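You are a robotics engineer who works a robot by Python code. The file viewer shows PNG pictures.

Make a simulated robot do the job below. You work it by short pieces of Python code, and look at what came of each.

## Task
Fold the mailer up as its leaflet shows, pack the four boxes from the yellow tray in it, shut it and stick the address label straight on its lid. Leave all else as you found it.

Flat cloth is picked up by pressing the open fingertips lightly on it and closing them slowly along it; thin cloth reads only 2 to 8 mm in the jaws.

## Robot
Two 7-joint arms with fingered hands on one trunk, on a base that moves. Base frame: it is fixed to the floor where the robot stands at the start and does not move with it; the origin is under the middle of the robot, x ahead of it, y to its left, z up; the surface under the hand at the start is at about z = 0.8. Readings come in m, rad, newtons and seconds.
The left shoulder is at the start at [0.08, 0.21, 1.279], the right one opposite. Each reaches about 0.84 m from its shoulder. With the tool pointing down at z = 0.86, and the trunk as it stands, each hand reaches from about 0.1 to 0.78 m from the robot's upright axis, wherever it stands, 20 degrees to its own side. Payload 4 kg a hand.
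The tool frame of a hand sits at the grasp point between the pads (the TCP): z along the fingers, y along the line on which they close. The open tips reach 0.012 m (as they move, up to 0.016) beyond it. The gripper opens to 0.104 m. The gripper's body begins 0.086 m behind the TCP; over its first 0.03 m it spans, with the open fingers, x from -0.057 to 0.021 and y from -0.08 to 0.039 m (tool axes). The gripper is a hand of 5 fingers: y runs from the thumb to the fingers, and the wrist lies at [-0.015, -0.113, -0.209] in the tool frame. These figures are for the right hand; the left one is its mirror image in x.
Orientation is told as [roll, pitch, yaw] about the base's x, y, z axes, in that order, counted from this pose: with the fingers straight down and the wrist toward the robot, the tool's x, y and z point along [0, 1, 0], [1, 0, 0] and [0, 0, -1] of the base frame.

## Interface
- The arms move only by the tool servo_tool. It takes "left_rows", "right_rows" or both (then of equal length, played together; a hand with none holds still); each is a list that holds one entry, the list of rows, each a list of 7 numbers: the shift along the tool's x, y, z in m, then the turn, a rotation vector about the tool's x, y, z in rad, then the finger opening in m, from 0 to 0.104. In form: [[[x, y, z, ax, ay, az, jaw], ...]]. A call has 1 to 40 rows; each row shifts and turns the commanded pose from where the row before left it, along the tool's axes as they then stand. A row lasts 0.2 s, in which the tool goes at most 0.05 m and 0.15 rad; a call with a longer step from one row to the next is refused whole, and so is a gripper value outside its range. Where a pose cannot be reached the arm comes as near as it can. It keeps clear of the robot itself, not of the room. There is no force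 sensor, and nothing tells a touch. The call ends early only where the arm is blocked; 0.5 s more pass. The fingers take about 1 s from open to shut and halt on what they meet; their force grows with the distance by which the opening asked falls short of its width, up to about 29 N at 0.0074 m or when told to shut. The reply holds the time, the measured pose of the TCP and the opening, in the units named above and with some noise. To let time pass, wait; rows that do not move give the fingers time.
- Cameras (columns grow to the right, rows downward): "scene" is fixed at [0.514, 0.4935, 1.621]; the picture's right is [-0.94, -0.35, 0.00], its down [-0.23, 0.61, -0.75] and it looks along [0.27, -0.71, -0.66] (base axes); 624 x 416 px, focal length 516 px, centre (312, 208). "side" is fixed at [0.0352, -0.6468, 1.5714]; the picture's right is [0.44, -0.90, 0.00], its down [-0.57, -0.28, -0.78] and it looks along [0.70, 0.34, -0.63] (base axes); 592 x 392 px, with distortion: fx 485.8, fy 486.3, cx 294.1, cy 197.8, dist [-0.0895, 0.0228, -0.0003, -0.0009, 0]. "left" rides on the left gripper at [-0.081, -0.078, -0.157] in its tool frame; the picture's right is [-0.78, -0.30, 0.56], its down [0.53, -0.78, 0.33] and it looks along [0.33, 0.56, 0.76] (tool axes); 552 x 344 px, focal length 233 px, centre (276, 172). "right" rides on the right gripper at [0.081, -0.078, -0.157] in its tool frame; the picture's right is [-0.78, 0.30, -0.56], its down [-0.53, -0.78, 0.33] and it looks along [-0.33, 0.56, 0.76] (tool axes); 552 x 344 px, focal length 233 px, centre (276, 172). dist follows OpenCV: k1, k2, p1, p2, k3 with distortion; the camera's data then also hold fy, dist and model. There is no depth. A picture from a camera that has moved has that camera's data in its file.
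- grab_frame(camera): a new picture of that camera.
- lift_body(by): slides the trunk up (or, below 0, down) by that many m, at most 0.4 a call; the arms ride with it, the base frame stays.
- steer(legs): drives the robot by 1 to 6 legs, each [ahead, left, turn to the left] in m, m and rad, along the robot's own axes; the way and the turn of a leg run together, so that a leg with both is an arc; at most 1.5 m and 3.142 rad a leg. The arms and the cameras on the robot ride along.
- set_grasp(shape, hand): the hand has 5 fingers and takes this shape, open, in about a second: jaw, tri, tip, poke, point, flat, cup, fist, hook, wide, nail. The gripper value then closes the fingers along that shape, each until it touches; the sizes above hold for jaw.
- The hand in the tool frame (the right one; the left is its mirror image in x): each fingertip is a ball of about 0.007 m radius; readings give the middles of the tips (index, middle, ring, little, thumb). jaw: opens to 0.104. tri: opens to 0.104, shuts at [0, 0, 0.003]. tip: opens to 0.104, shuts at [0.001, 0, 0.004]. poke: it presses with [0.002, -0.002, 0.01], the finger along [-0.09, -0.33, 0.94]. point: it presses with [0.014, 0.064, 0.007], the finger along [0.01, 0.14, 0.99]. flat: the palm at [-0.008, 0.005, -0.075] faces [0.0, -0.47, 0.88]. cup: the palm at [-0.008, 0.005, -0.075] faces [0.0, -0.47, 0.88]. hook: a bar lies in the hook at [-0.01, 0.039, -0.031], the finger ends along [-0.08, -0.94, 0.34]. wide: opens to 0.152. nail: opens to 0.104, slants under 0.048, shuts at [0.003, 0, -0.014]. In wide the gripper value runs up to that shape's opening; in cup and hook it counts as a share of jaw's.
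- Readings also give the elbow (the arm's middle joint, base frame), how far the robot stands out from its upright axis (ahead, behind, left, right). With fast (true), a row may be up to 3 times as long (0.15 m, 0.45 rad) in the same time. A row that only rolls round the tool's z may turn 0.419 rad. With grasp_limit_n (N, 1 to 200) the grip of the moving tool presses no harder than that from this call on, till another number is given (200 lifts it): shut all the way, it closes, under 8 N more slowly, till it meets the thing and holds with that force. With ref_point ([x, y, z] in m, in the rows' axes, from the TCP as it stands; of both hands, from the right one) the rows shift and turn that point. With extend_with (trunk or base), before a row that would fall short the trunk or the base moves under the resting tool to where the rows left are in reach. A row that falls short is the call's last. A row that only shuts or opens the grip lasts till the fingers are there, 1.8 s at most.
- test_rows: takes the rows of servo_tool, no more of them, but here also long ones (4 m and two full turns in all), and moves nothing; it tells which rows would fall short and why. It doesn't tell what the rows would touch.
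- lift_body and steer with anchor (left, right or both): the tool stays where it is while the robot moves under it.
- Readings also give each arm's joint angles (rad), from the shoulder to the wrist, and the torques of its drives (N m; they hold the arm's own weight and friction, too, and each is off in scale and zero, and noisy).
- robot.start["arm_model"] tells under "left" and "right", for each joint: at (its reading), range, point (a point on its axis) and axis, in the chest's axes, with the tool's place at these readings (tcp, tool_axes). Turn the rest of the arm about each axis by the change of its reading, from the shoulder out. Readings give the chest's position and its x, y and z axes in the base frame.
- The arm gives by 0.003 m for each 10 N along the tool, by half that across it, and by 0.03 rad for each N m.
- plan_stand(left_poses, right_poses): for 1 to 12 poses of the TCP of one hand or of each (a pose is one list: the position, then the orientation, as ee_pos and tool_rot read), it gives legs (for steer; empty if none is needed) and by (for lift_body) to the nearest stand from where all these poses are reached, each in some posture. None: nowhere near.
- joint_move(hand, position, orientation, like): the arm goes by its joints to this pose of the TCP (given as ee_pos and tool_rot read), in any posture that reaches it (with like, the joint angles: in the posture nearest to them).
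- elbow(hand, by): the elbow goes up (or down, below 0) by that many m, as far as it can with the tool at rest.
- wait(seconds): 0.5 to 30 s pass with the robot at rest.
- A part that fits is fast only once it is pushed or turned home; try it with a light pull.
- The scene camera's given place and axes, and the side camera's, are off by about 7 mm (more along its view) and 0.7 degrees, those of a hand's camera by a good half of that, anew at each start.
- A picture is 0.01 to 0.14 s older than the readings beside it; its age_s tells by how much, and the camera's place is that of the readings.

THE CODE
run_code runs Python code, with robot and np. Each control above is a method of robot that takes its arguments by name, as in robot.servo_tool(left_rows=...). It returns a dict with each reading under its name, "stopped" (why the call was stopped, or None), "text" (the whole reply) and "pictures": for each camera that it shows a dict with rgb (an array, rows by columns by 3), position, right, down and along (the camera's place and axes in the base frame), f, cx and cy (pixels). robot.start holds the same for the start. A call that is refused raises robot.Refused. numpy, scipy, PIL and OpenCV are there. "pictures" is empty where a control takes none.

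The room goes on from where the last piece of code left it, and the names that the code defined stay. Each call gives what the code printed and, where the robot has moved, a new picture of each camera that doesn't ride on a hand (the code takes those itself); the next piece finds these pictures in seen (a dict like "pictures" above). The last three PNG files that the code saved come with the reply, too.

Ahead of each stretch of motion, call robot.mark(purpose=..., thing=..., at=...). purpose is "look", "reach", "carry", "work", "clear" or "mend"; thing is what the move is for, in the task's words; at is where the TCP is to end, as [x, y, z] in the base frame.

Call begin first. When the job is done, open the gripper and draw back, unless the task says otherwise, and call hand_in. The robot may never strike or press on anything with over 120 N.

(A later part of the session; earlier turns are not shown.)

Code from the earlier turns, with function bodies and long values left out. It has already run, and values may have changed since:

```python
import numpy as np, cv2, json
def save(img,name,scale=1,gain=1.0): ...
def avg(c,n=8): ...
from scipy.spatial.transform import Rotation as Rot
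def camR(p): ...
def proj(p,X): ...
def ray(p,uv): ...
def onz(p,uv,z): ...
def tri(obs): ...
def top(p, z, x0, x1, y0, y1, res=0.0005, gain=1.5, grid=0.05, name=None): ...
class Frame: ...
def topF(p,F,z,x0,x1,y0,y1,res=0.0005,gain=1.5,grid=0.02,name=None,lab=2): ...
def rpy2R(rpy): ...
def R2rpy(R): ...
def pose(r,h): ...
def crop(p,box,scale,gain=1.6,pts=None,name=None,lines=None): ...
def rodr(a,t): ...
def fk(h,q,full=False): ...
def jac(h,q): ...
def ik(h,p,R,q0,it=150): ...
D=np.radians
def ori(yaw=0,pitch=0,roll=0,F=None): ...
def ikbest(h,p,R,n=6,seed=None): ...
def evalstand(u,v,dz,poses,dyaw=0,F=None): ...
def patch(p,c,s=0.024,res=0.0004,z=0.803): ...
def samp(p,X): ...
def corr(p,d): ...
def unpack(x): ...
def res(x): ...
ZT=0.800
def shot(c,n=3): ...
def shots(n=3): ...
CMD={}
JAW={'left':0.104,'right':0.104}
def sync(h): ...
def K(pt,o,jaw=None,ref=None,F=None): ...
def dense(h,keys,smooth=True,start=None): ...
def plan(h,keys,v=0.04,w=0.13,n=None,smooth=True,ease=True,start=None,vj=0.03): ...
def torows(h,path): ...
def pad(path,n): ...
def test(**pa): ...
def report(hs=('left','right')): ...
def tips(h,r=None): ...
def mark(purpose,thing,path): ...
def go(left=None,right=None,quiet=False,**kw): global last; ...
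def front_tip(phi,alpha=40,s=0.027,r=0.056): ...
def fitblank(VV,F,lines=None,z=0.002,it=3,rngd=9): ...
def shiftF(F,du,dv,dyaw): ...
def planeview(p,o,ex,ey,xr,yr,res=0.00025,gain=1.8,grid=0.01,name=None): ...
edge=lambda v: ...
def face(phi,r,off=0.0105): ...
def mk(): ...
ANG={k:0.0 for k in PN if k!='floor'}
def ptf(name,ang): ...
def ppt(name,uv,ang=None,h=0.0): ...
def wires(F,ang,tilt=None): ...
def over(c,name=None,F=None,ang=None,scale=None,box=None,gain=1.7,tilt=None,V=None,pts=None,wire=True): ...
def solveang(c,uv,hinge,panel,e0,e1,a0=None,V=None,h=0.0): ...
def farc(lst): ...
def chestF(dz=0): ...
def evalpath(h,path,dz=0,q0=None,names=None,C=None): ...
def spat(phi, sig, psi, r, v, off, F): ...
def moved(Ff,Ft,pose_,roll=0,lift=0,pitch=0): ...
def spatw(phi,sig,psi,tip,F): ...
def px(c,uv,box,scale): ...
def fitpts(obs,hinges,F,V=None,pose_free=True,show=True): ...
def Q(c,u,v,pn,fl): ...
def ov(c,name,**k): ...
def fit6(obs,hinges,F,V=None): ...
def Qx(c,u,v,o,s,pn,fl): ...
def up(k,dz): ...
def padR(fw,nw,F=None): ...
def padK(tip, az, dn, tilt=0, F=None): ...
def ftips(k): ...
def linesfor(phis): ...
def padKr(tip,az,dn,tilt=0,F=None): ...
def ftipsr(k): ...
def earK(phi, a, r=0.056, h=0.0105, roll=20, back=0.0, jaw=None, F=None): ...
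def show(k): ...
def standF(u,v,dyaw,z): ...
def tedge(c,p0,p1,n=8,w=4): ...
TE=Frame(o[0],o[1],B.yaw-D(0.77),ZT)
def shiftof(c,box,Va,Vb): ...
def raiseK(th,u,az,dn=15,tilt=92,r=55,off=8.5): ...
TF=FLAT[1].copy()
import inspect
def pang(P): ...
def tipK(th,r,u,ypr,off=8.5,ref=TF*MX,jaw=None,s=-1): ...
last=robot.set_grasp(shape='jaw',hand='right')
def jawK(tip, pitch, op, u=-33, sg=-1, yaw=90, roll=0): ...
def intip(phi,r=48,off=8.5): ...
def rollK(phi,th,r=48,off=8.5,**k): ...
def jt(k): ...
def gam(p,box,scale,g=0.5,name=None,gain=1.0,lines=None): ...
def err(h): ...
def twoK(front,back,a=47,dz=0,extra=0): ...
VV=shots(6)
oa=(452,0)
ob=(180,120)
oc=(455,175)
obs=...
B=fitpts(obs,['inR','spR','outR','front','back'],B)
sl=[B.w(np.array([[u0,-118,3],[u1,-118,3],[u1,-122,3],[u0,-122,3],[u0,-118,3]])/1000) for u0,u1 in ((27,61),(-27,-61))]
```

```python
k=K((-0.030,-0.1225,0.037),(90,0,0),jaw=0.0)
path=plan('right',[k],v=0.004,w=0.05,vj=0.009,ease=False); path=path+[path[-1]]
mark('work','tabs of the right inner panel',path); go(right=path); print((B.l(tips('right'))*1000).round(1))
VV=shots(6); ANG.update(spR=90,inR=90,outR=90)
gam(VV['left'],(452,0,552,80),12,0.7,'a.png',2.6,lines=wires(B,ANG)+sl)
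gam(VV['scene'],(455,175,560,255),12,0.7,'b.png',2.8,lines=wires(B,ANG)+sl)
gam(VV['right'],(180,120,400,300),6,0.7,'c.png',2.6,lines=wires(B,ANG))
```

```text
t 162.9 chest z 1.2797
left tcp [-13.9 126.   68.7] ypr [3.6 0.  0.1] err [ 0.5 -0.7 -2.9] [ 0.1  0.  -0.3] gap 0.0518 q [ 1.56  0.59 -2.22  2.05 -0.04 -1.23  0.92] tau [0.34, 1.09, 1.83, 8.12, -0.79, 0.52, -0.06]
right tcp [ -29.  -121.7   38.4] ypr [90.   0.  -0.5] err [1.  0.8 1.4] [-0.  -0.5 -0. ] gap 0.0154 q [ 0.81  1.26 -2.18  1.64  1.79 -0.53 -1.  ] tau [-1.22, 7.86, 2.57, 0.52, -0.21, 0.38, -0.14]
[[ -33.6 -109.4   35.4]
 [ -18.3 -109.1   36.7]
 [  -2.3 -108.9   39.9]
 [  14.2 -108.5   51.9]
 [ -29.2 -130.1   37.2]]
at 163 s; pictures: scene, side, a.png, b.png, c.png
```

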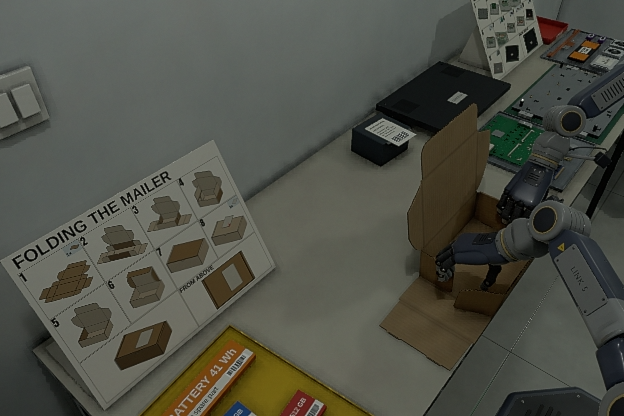

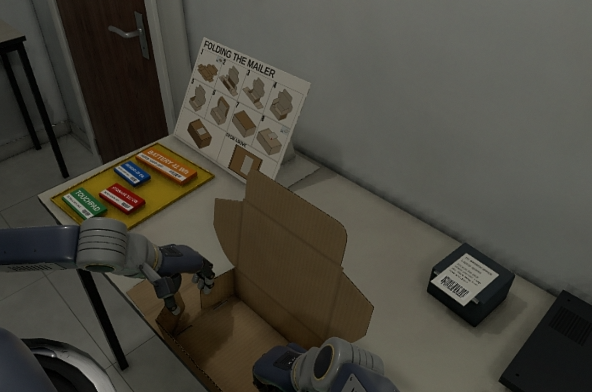

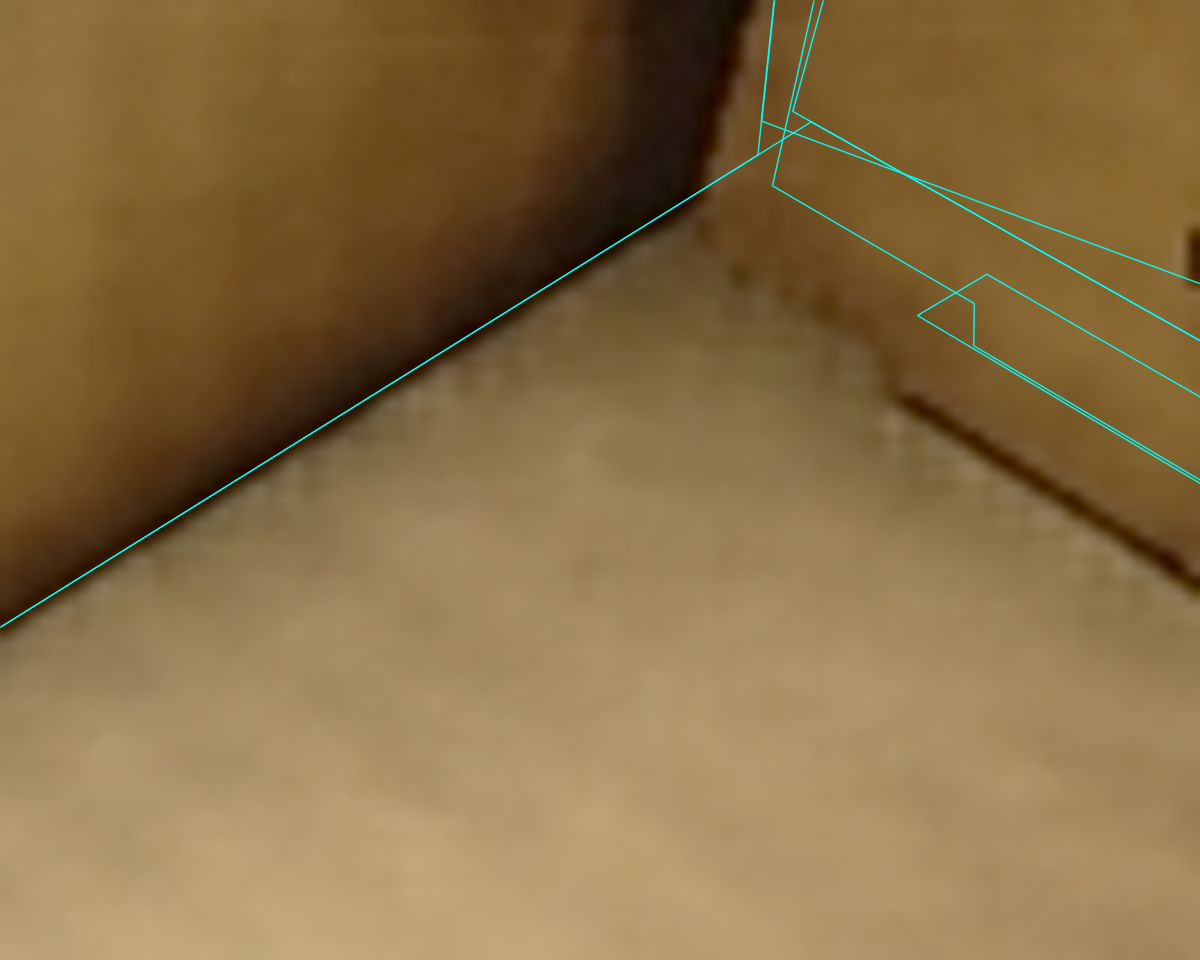

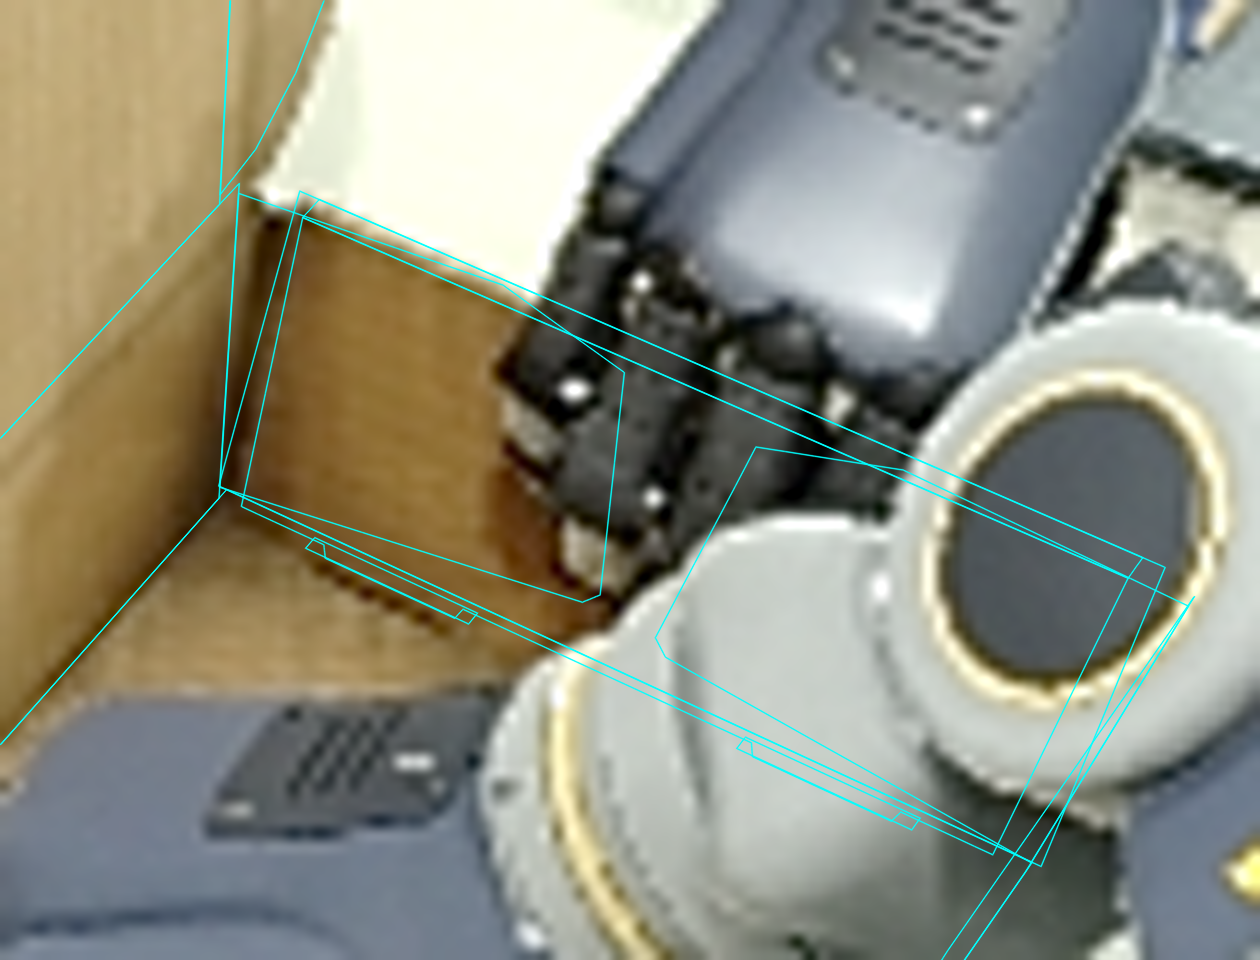

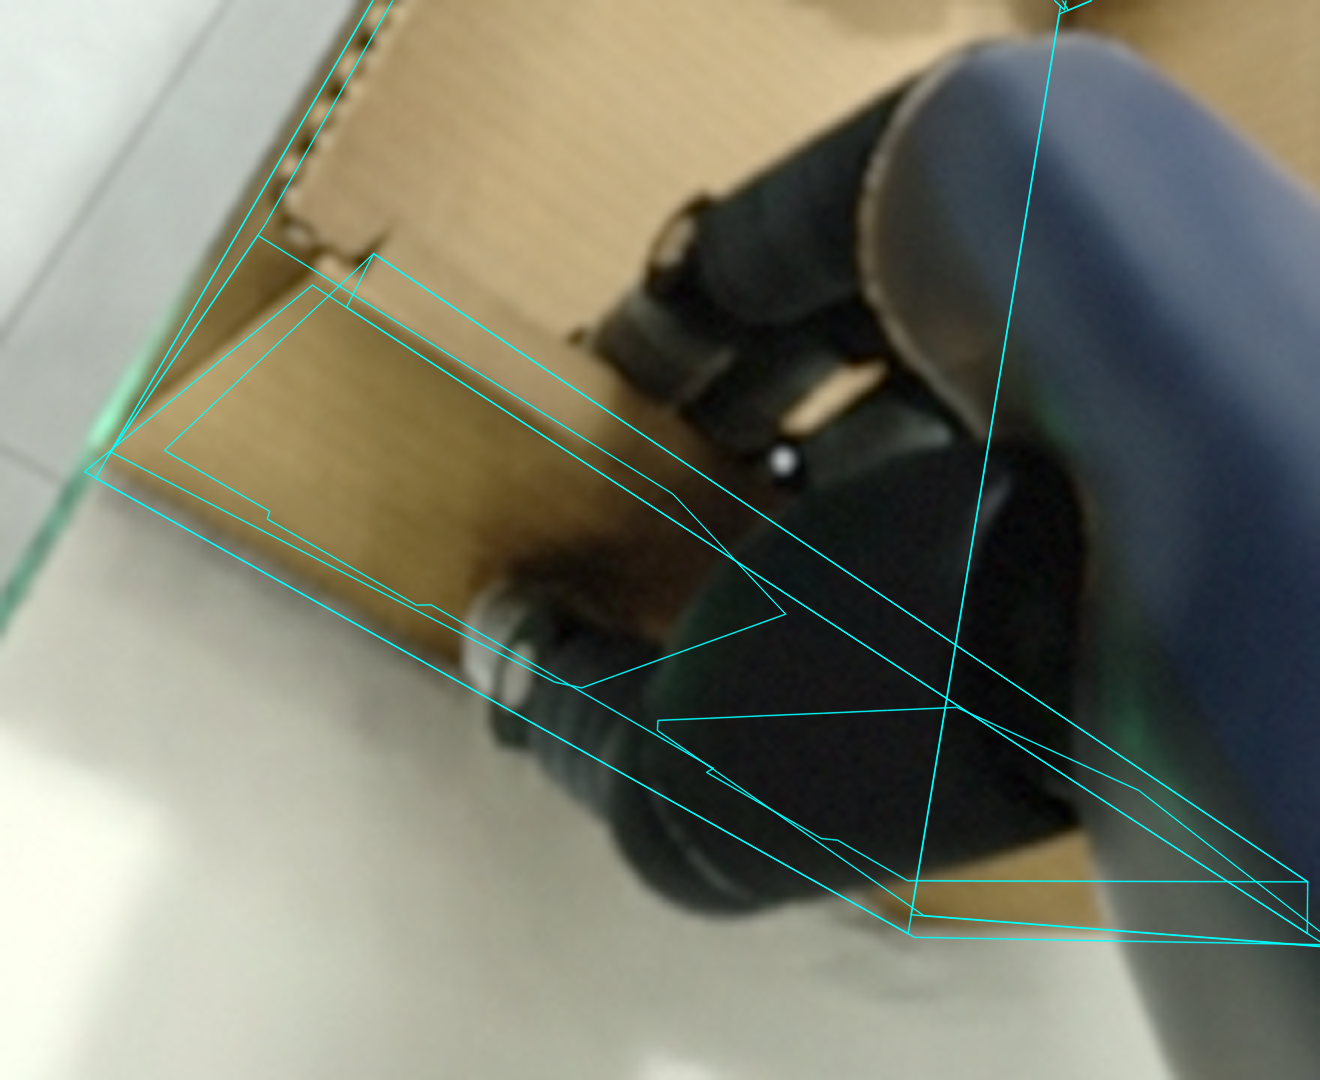

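```python
VV=shots(8)
gam(VV['left'],(270,140,370,300),7,0.7,'a.png',2.6)
gam(VV['left'],(452,0,552,80),12,0.7,'b.png',2.6)
gam(VV['side'],(150,270,250,360),12,0.7,'c.png',2.6)
```

```text
at 163 s; pictures: a.png, b.png, c.png
```

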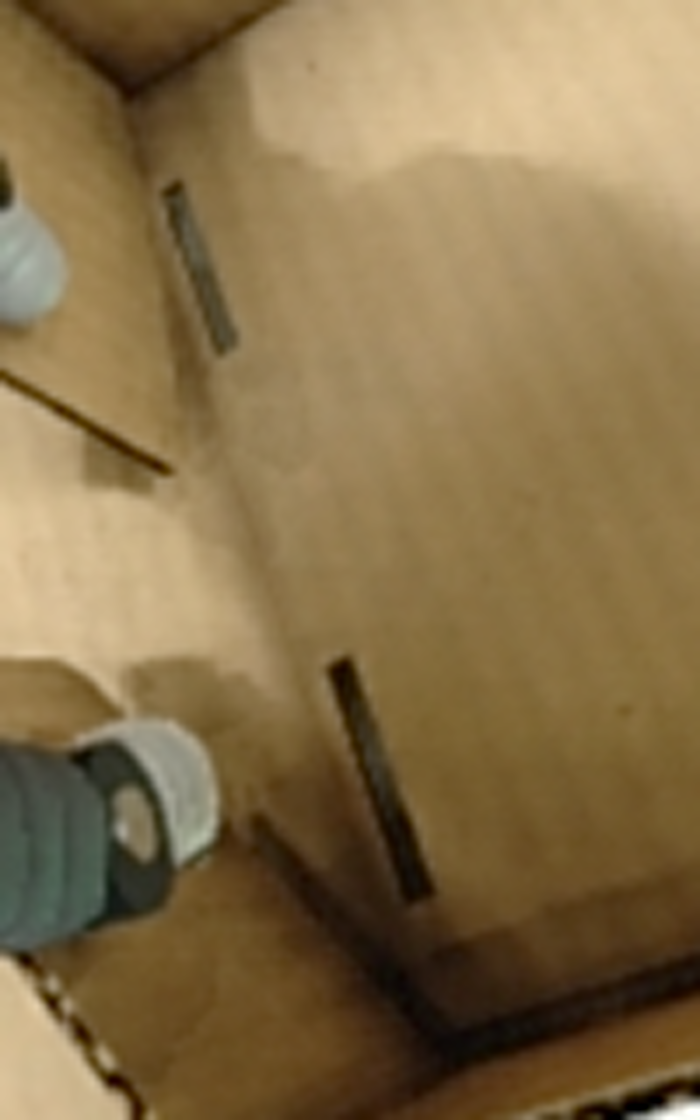

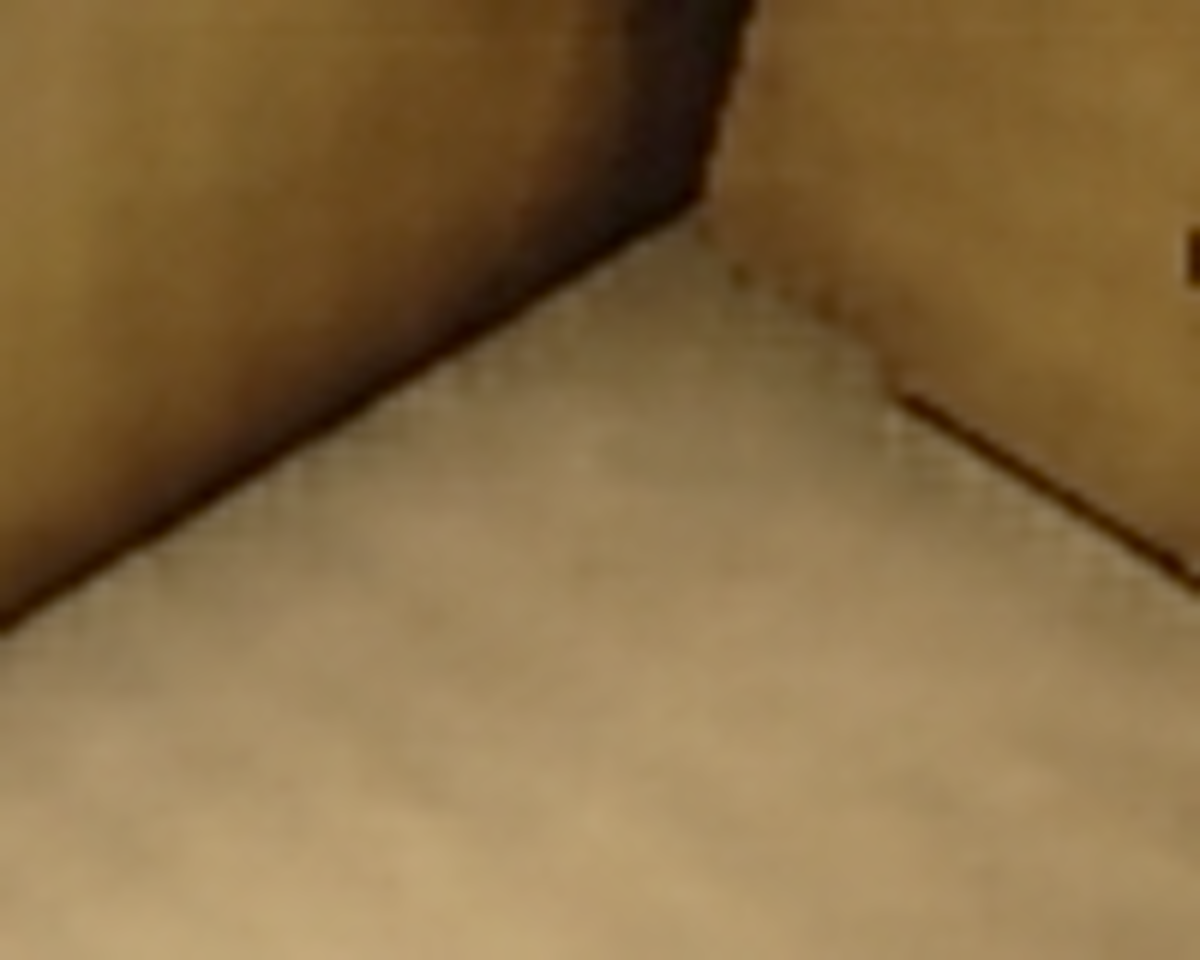

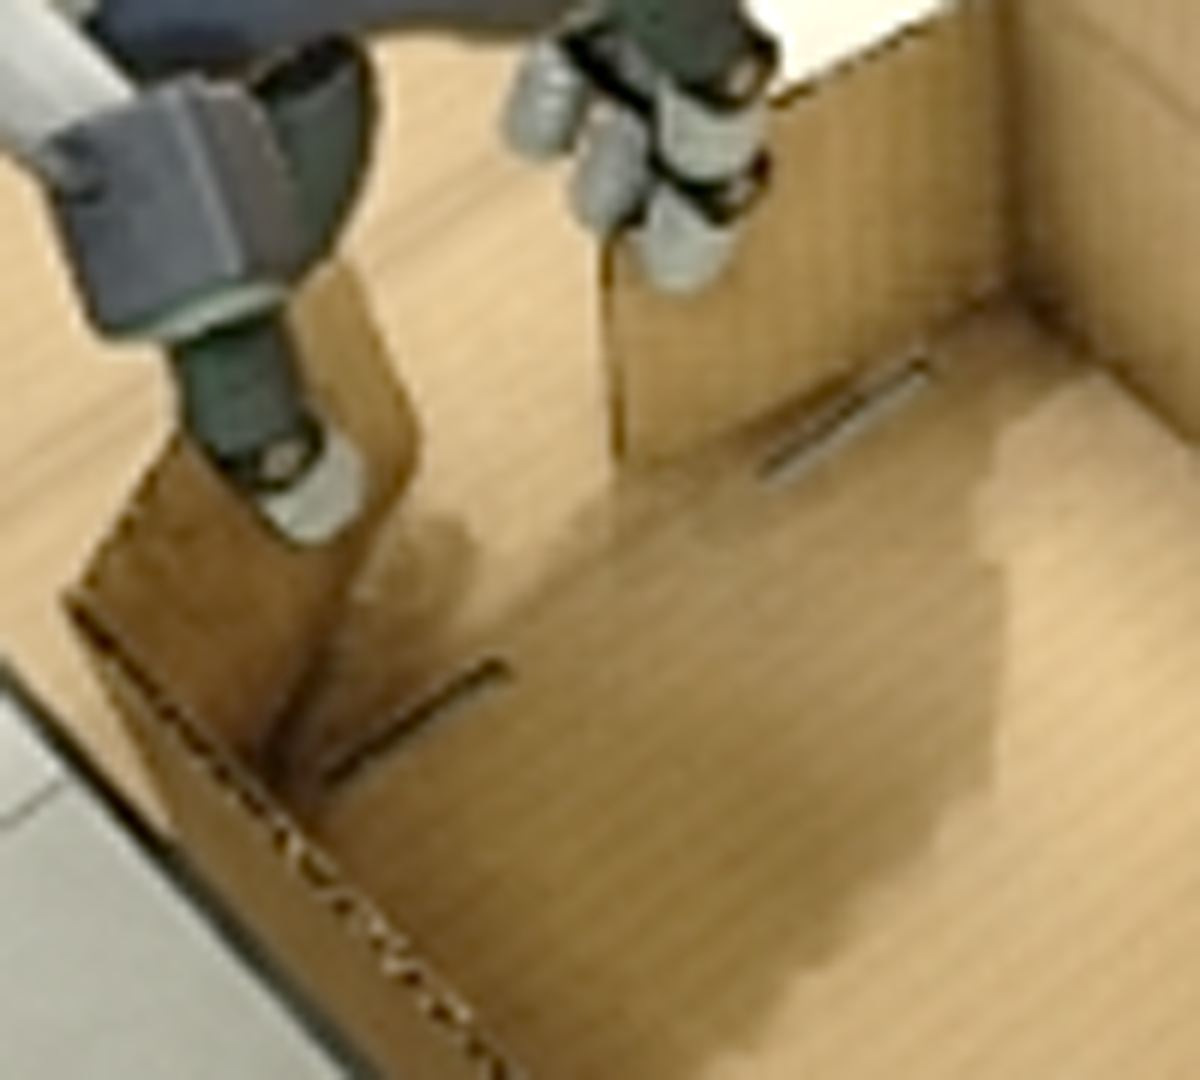

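```python
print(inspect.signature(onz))
def fl(c,u,v,o,s,z=3): return (B.l(onz(VV[c],np.array([u,v])/s+o,ZT+z/1000))*1000).round(1)[:2]
od=(270,140)
print('left slots',[fl('left',*q,od,7) for q in ((162,190),(183,180),(240,345),(217,358),(328,665),(352,655),(435,893),(408,905))])
print('corners',fl('left',130,98,od,7),fl('left',450,1055,od,7),'crease',fl('left',240,510,od,7))
print('tab line',fl('left',900,402,oa,12),fl('left',1200,597,oa,12),'inner bottom edge',fl('left',700,235,oa,12),fl('left',860,345,oa,12))
print('side slots',[fl('side',*q,(150,270),12) for q in ((758,472),(770,487),(935,372),(922,357),(497,657),(512,677))])
print('scene tab',fl('scene',322,570,oc,12),fl('scene',445,635,oc,12))
print('right cam outer bottom',fl('right',112,462,ob,6,0),fl('right',455,660,ob,6,0),fl('right',915,922,ob,6,0))
```

```text
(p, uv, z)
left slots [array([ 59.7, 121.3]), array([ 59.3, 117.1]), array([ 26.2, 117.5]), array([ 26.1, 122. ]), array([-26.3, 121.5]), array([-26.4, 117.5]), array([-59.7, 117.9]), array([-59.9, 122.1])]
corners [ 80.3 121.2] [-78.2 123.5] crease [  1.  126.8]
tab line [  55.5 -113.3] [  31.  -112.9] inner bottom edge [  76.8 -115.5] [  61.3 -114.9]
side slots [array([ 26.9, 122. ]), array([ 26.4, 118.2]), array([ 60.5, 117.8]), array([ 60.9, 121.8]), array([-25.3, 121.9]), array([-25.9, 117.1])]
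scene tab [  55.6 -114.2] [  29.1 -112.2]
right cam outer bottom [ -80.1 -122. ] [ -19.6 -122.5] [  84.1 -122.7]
at 163 s; pictures: none, as the robot has not moved
```

```python
k=K((-0.030,-0.1235,0.0365),(90,-9,0),jaw=0.0)
path=plan('right',[k],v=0.004,w=0.055,ease=False); path=path+[path[-1]]
mark('work','tabs of the right inner panel',path); go(right=path); print((B.l(tips('right'))*1000).round(1), last['right_fingertips'])
VV=shots(6)
gam(VV['left'],(452,0,552,80),12,0.7,'a.png',2.6,lines=wires(B,ANG)+sl)
gam(VV['scene'],(455,175,560,255),12,0.7,'b.png',2.8,lines=wires(B,ANG)+sl)
gam(VV['right'],(180,120,400,300),6,0.7,'c.png',2.6,lines=wires(B,ANG))
```

```text
t 164.0 chest z 1.2802
left tcp [-13.7 124.8  70.4] ypr [3.6 0.  0.1] err [ 0.7 -1.9 -1.2] [ 0.1  0.  -0.3] gap 0.0518 q [ 1.56  0.59 -2.22  2.04 -0.04 -1.23  0.92] tau [0.06, 1.26, 2.35, 7.53, -0.79, 0.51, -0.11]
right tcp [ -29.8 -123.4   38.3] ypr [90.3 -9.2 -0.3] err [0.2 0.1 1.8] [ 0.2 -0.3  0.3] gap 0.0146 q [ 0.98  1.11 -2.11  1.58  1.95 -0.64 -1.35] tau [-0.89, 7.91, 2.72, 0.3, -0.36, 0.64, -0.07]
[[ -32.6 -111.    36.8]
 [ -19.2 -110.6   38.6]
 [  -1.5 -110.6   42. ]
 [  13.  -111.1   52.3]
 [ -29.1 -131.3   36.8]] [[0.0028, 0.012, 0.0034], [-0.0107, 0.0126, 0.0018], [-0.0284, 0.0131, -0.0015], [-0.0429, 0.0141, -0.0116], [-0.0007, -0.008, 0.0002]]
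at 164 s; pictures: scene, side, a.png, b.png, c.png
```

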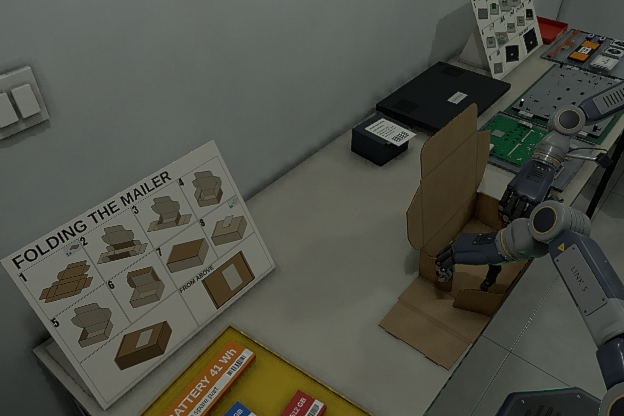

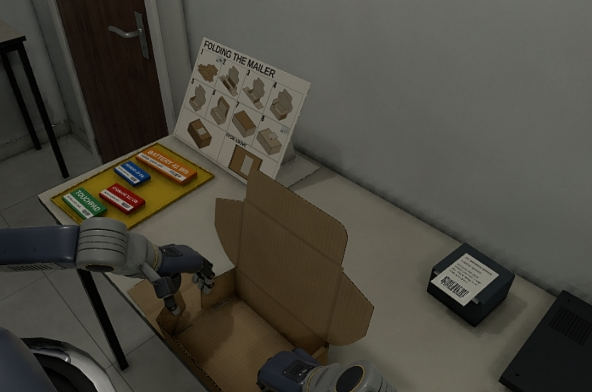

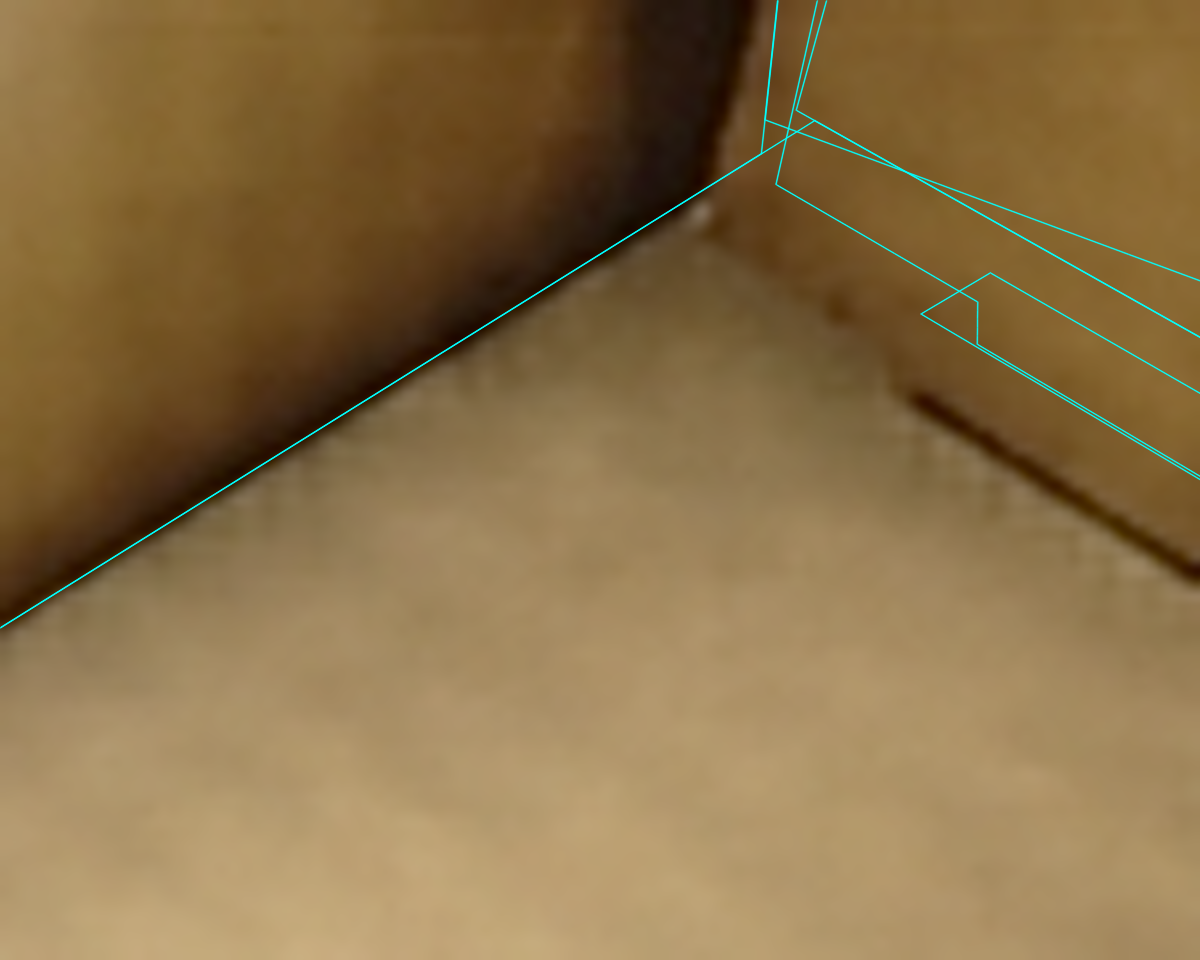

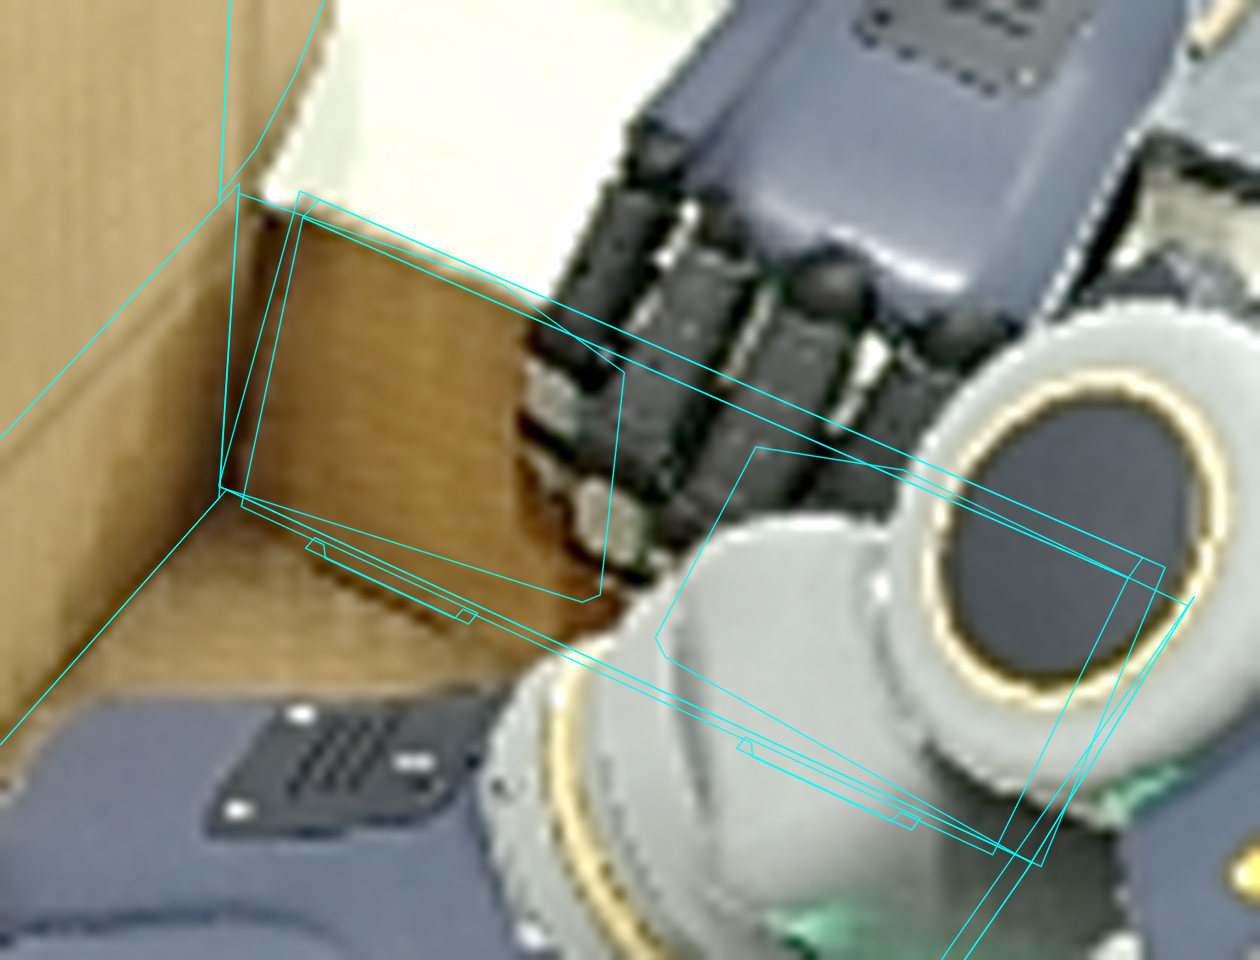

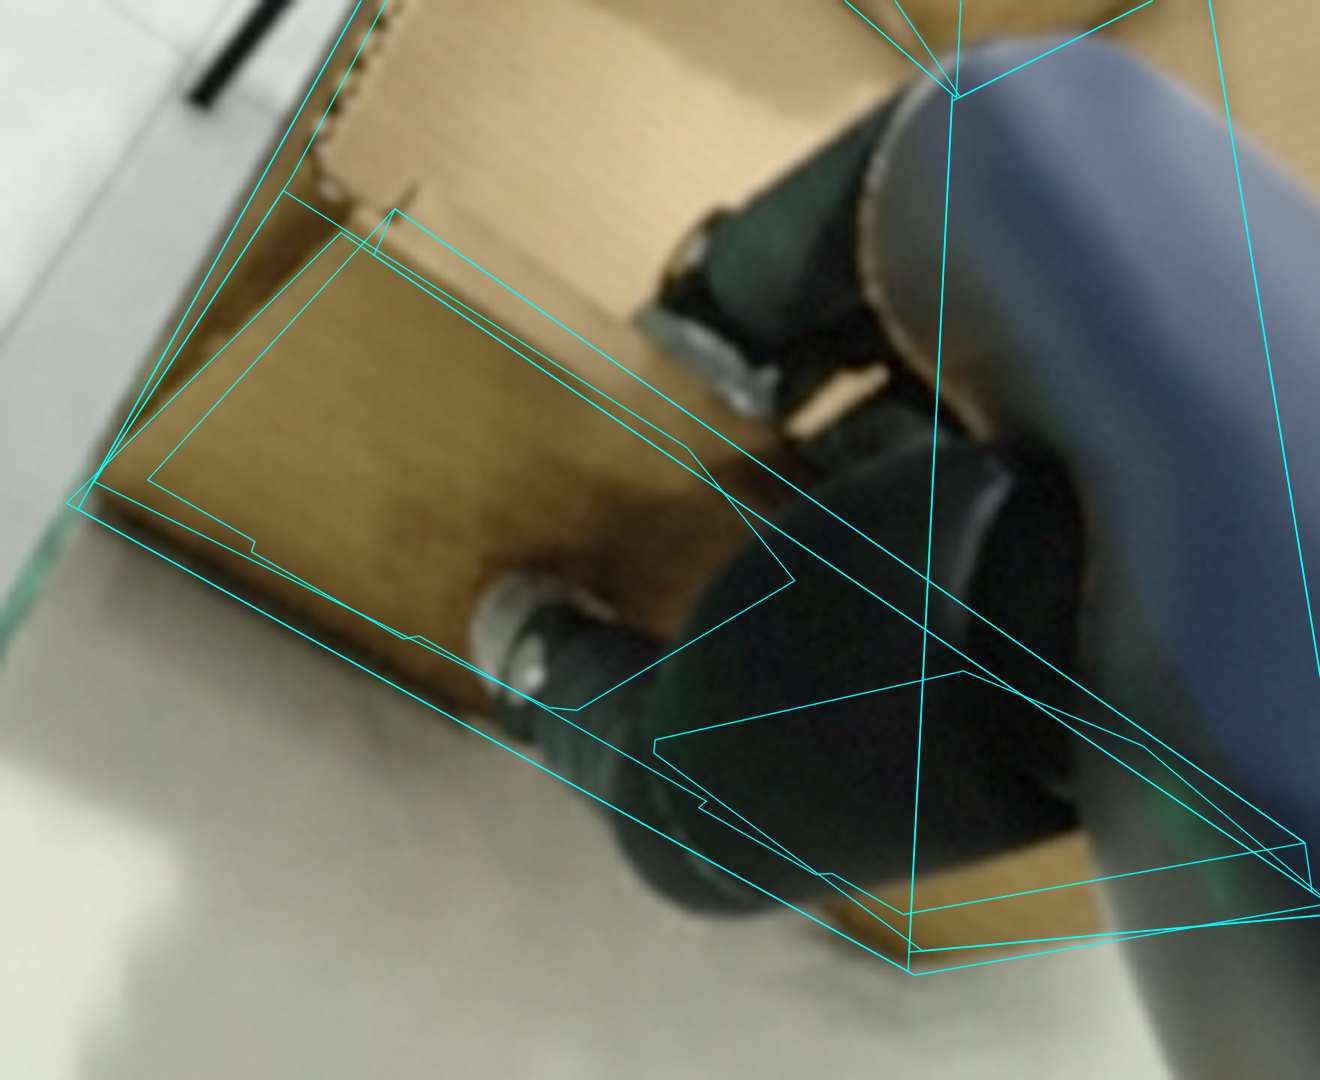

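```python
def rotK(k,axis,deg,piv,F=None):
    F=F or B; Rr=Rot.from_rotvec(D(deg)*(F.R@np.array(axis,float))).as_matrix(); c=F.w(np.array(piv)/1000)
    return (c+Rr@(k[0]-c),Rr@k[1],k[2])
def ftK(tip,ypr): return K(np.array(tip)/1000,ypr,ref=TF)
kR0=(CMD['right'][0]+np.array([0,0,0.0015]),CMD['right'][1],0.0)
p,R=CMD['left']
l1=(p+B.R@np.array([-0.002,0.003,0.032]),R,0.055)
kpre=ftK((-48,312,92),(-84,-10,0)); kpre=(kpre[0],kpre[1],0.104)
pl=plan('left',[l1,K((-0.035,0.23,0.115),(-30,-3,0),jaw=0.075),K((-0.048,0.35,0.085),(-66,-8,0),jaw=0.095),kpre],v=0.04,w=0.14)
n0=5
pr=[(CMD['right'][0],CMD['right'][1],0.0)]*n0+plan('right',[rotK(kR0,(0,1,0),a,(83,0,0)) for a in (5,10,16)],v=0.02,w=0.04)
print(len(pl),len(pr)); print([(B.l(k[0])*1000).round().tolist() for k in pl])
ent=[ftK((-48,300,25),(-84,-10,0)),ftK((-48,285,10.5),(-84,-10,0)),ftK((-48,258,11),(-84,-10,0))]
evalpath('left',pl[::3]+[kpre]+ent,q0=np.array(last['left_joint angles'])); evalpath('right',pr[-1:],q0=np.array(last['right_joint angles']))
test(left=pl,right=pr); print(ftips(ent[-1]))
print('tray in B',(B.l(np.array([[0.62,0.21,0.82],[0.685,0.14,0.82]]))*1000).round())
```

```text
13 13
[[-16.0, 128.0, 95.0], [-21.0, 150.0, 110.0], [-25.0, 173.0, 113.0], [-29.0, 195.0, 114.0], [-33.0, 217.0, 115.0], [-36.0, 241.0, 115.0], [-38.0, 267.0, 111.0], [-39.0, 294.0, 104.0], [-42.0, 320.0, 95.0], [-47.0, 347.0, 86.0], [-56.0, 373.0, 75.0], [-65.0, 401.0, 60.0], [-69.0, 412.0, 54.0]]
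0     err 0.000 0.00 marg 0.42 j3 [ 1.21  0.94 -2.14  2.11  0.13 -1.29  1.3 ] elb [ 0.15  0.45 -0.17] wr [ 0.27  0.17 -0.18] wr_h 0.305
1     err 0.000 0.00 marg 0.34 j3 [ 1.5   1.32 -2.22  2.14  0.44 -0.67  0.86] elb [ 0.08  0.51 -0.06] wr [ 0.26  0.28 -0.16] wr_h 0.320
2     err 0.000 0.00 marg 0.14 j3 [ 1.45  1.7  -2.42  1.88 -0.29  0.18  1.49] elb [0.1  0.51 0.05] wr [ 0.27  0.4  -0.17] wr_h 0.310
3     err 0.000 0.00 marg 0.20 j1 [ 1.67  1.27 -1.97  1.4  -0.95  1.07  1.44] elb [ 0.03  0.5  -0.08] wr [ 0.31  0.52 -0.2 ] wr_h 0.278
4     err 0.000 0.00 marg 0.36 j1 [ 1.5   1.14 -1.8   0.92 -1.05  1.54  1.01] elb [ 0.08  0.49 -0.12] wr [ 0.33  0.6  -0.24] wr_h 0.240
5     err 0.000 0.00 marg 0.36 j1 [ 1.5   1.14 -1.8   0.92 -1.06  1.54  1.01] elb [ 0.08  0.49 -0.12] wr [ 0.33  0.6  -0.24] wr_h 0.240
6     err 0.000 0.00 marg 0.44 j1 [ 1.43  0.97 -1.69  0.73 -1.21  1.52  0.91] elb [ 0.09  0.46 -0.17] wr [ 0.33  0.59 -0.31] wr_h 0.173
7     err 0.000 0.00 marg 0.44 j1 [ 1.43  0.93 -1.68  0.75 -1.25  1.49  0.91] elb [ 0.09  0.45 -0.18] wr [ 0.33  0.57 -0.32] wr_h 0.159
8     err 0.000 0.00 marg 0.39 j1 [ 1.48  0.91 -1.73  0.88 -1.27  1.44  0.99] elb [ 0.08  0.45 -0.18] wr [ 0.33  0.54 -0.32] wr_h 0.159
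0     err 0.000 0.00 marg 0.65 j6 [ 0.9   0.74 -1.48  1.36  1.58 -1.36 -1.12] elb [ 0.19 -0.38 -0.22] wr [ 0.45 -0.23 -0.24] wr_h 0.245
left 13 every row is in reach
right 13 every row is in reach
[[ -71.  267.   14.]
 [ -48.  258.   11.]
 [ -27.  269.   14.]
 [  -8.  296.   19.]
 [-103.  306.   29.]]
tray in B [[-10. 586.  20.]
 [ 74. 542.  20.]]
at 164 s; pictures: scene, side
```

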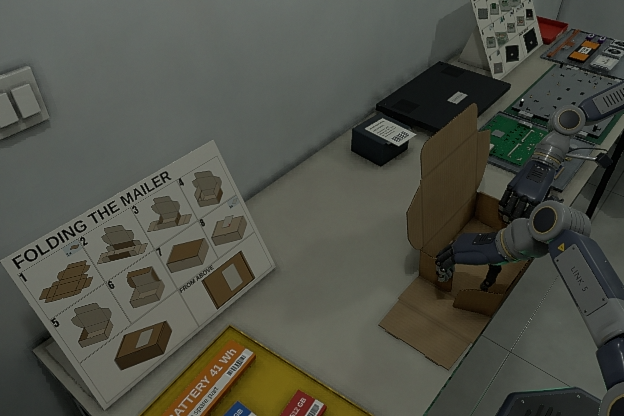

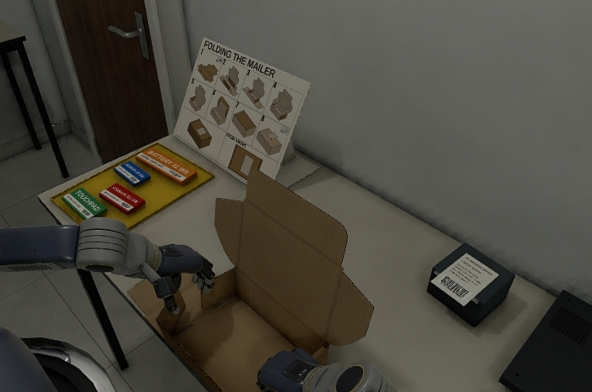

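```python
pl=plan('left',[l1,K((-0.028,0.16,0.125),(-38,-4,0),jaw=0.07),K((-0.048,0.235,0.118),(-72,-8,0),jaw=0.085),K((-0.06,0.335,0.085),(-82,-10,0),jaw=0.1),kpre],v=0.04,w=0.14)
n0=len(pl)-9
pr=[(CMD['right'][0],CMD['right'][1],0.0)]*n0+plan('right',[rotK(kR0,(0,1,0),a,(83,0,0)) for a in (5,10,16)],v=0.02,w=0.04)
print(len(pl),len(pr))
evalpath('left',pl[::2]+[kpre],q0=np.array(last['left_joint angles']))
r=robot.test_rows(left_rows=[torows('left',pl)])
if 'every row is in reach' in r['text']:
    mark('reach','left side wall of the mailer',pl); go(left=pl,right=pr)
    last=robot.set_grasp(shape='flat',hand='left'); JAW['left']=0.104
    report(); print((B.l(tips('left'))*1000).round(1))
    VV=shots(4)
    ANG.update(efL=73,ebL=80,front=86,back=81.5)
    class TiltF:
        def __init__(s,F,deg,piv=(0.083,0,0),axis=(0,1,0)): s.F=F; s.Rr=Rot.from_rotvec(D(deg)*np.array(axis,float)).as_matrix(); s.c=np.array(piv)
        def w(s,X): return s.F.w((np.asarray(X)-s.c)@s.Rr.T+s.c)
    BT=TiltF(B,16)
    ov('side','a.png',F=BT); ov('scene','b.png',F=BT); ov('left','c.png',F=BT)
```

```text
17 16
0     err 0.000 0.00 marg 0.42 j3 [ 1.21  0.94 -2.14  2.1   0.13 -1.28  1.31] elb [ 0.15  0.45 -0.17] wr [ 0.27  0.17 -0.18] wr_h 0.303
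1     err 0.000 0.00 marg 0.38 j4 [ 1.31  1.11 -2.15  2.18  0.27 -1.06  1.11] elb [ 0.13  0.48 -0.12] wr [ 0.26  0.21 -0.15] wr_h 0.326
2     err 0.000 0.00 marg 0.41 j4 [ 1.42  1.22 -2.15  2.16  0.47 -0.76  0.76] elb [ 0.11  0.5  -0.09] wr [ 0.27  0.25 -0.15] wr_h 0.327
3     err 0.000 0.00 marg 0.37 j1 [ 1.49  1.29 -2.13  2.09  0.92 -0.55  0.15] elb [ 0.08  0.5  -0.07] wr [ 0.28  0.29 -0.15] wr_h 0.326
4     err 0.000 0.00 marg 0.28 j1 [ 1.59  1.26 -2.05  1.96  1.56 -0.64 -0.71] elb [ 0.06  0.5  -0.08] wr [ 0.3   0.34 -0.16] wr_h 0.321
5     err 0.000 0.00 marg 0.19 j1 [ 1.68  1.1  -1.87  1.78  1.78 -1.05 -1.25] elb [ 0.03  0.48 -0.13] wr [ 0.32  0.4  -0.17] wr_h 0.312
6     err 0.000 0.00 marg 0.19 j1 [ 1.68  1.   -1.69  1.49  1.82 -1.42 -1.62] elb [ 0.03  0.46 -0.16] wr [ 0.33  0.48 -0.19] wr_h 0.288
7     err 0.000 0.00 marg 0.27 j1 [ 1.6   0.99 -1.58  1.18  1.82 -1.59 -1.89] elb [ 0.05  0.46 -0.17] wr [ 0.33  0.55 -0.22] wr_h 0.261
8     err 0.000 0.00 marg 0.33 j6 [ 1.52  1.   -1.5   0.92  1.79 -1.68 -2.08] elb [ 0.07  0.46 -0.16] wr [ 0.33  0.6  -0.24] wr_h 0.240
9     err 0.000 0.00 marg 0.33 j6 [ 1.52  1.   -1.5   0.92  1.79 -1.68 -2.08] elb [ 0.07  0.46 -0.16] wr [ 0.33  0.6  -0.24] wr_h 0.240
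t 168.6 chest z 1.2789
left tcp [-71.3 411.1  51.2] ypr [-83.9 -10.   -0.2] err [-2.8 -0.7 -2.6] [0.  0.2 0.1] gap 0.1018 q [ 1.5   1.2  -1.92  0.94  2.2  -1.48 -2.16] tau [-0.64, 7.28, 3.42, 1.6, 0.77, -0.72, -0.03]
right tcp [ -14.9 -124.    65.7] ypr [87.7 -8.8 15.9] err [ 0.3 -0.5 -2. ] [ 0.1 -0.3  0.1] gap 0.0099 q [ 0.83  1.15 -1.97  1.38  2.16 -0.95 -1.26] tau [-0.48, 9.92, 4.9, 2.48, 0.8, -0.08, 0.03]
left tcp [-70.9 411.1  51.8] ypr [-83.9 -10.1  -0.2] err [-2.4 -0.7 -2. ] [-0.1  0.2  0.1] gap 0.0961 q [ 1.5   1.2  -1.92  0.94  2.2  -1.48 -2.16] tau [-0.05, 7.86, 3.47, 1.68, 0.88, -0.85, 0.01]
right tcp [ -14.9 -123.9   65.6] ypr [87.7 -8.8 15.9] err [ 0.3 -0.4 -2.1] [ 0.1 -0.3  0.1] gap 0.0097 q [ 0.83  1.15 -1.97  1.38  2.16 -0.95 -1.26] tau [-0.47, 10.17, 5.02, 2.58, 0.79, -0.02, 0.0]
[[ -73.8  321.1   90.2]
 [ -49.1  314.1   84.9]
 [ -30.1  328.2   84.1]
 [ -10.9  351.3   94.2]
 [-114.6  363.5  104.9]]
at 169 s; pictures: scene, side, a.png, b.png, c.png
```

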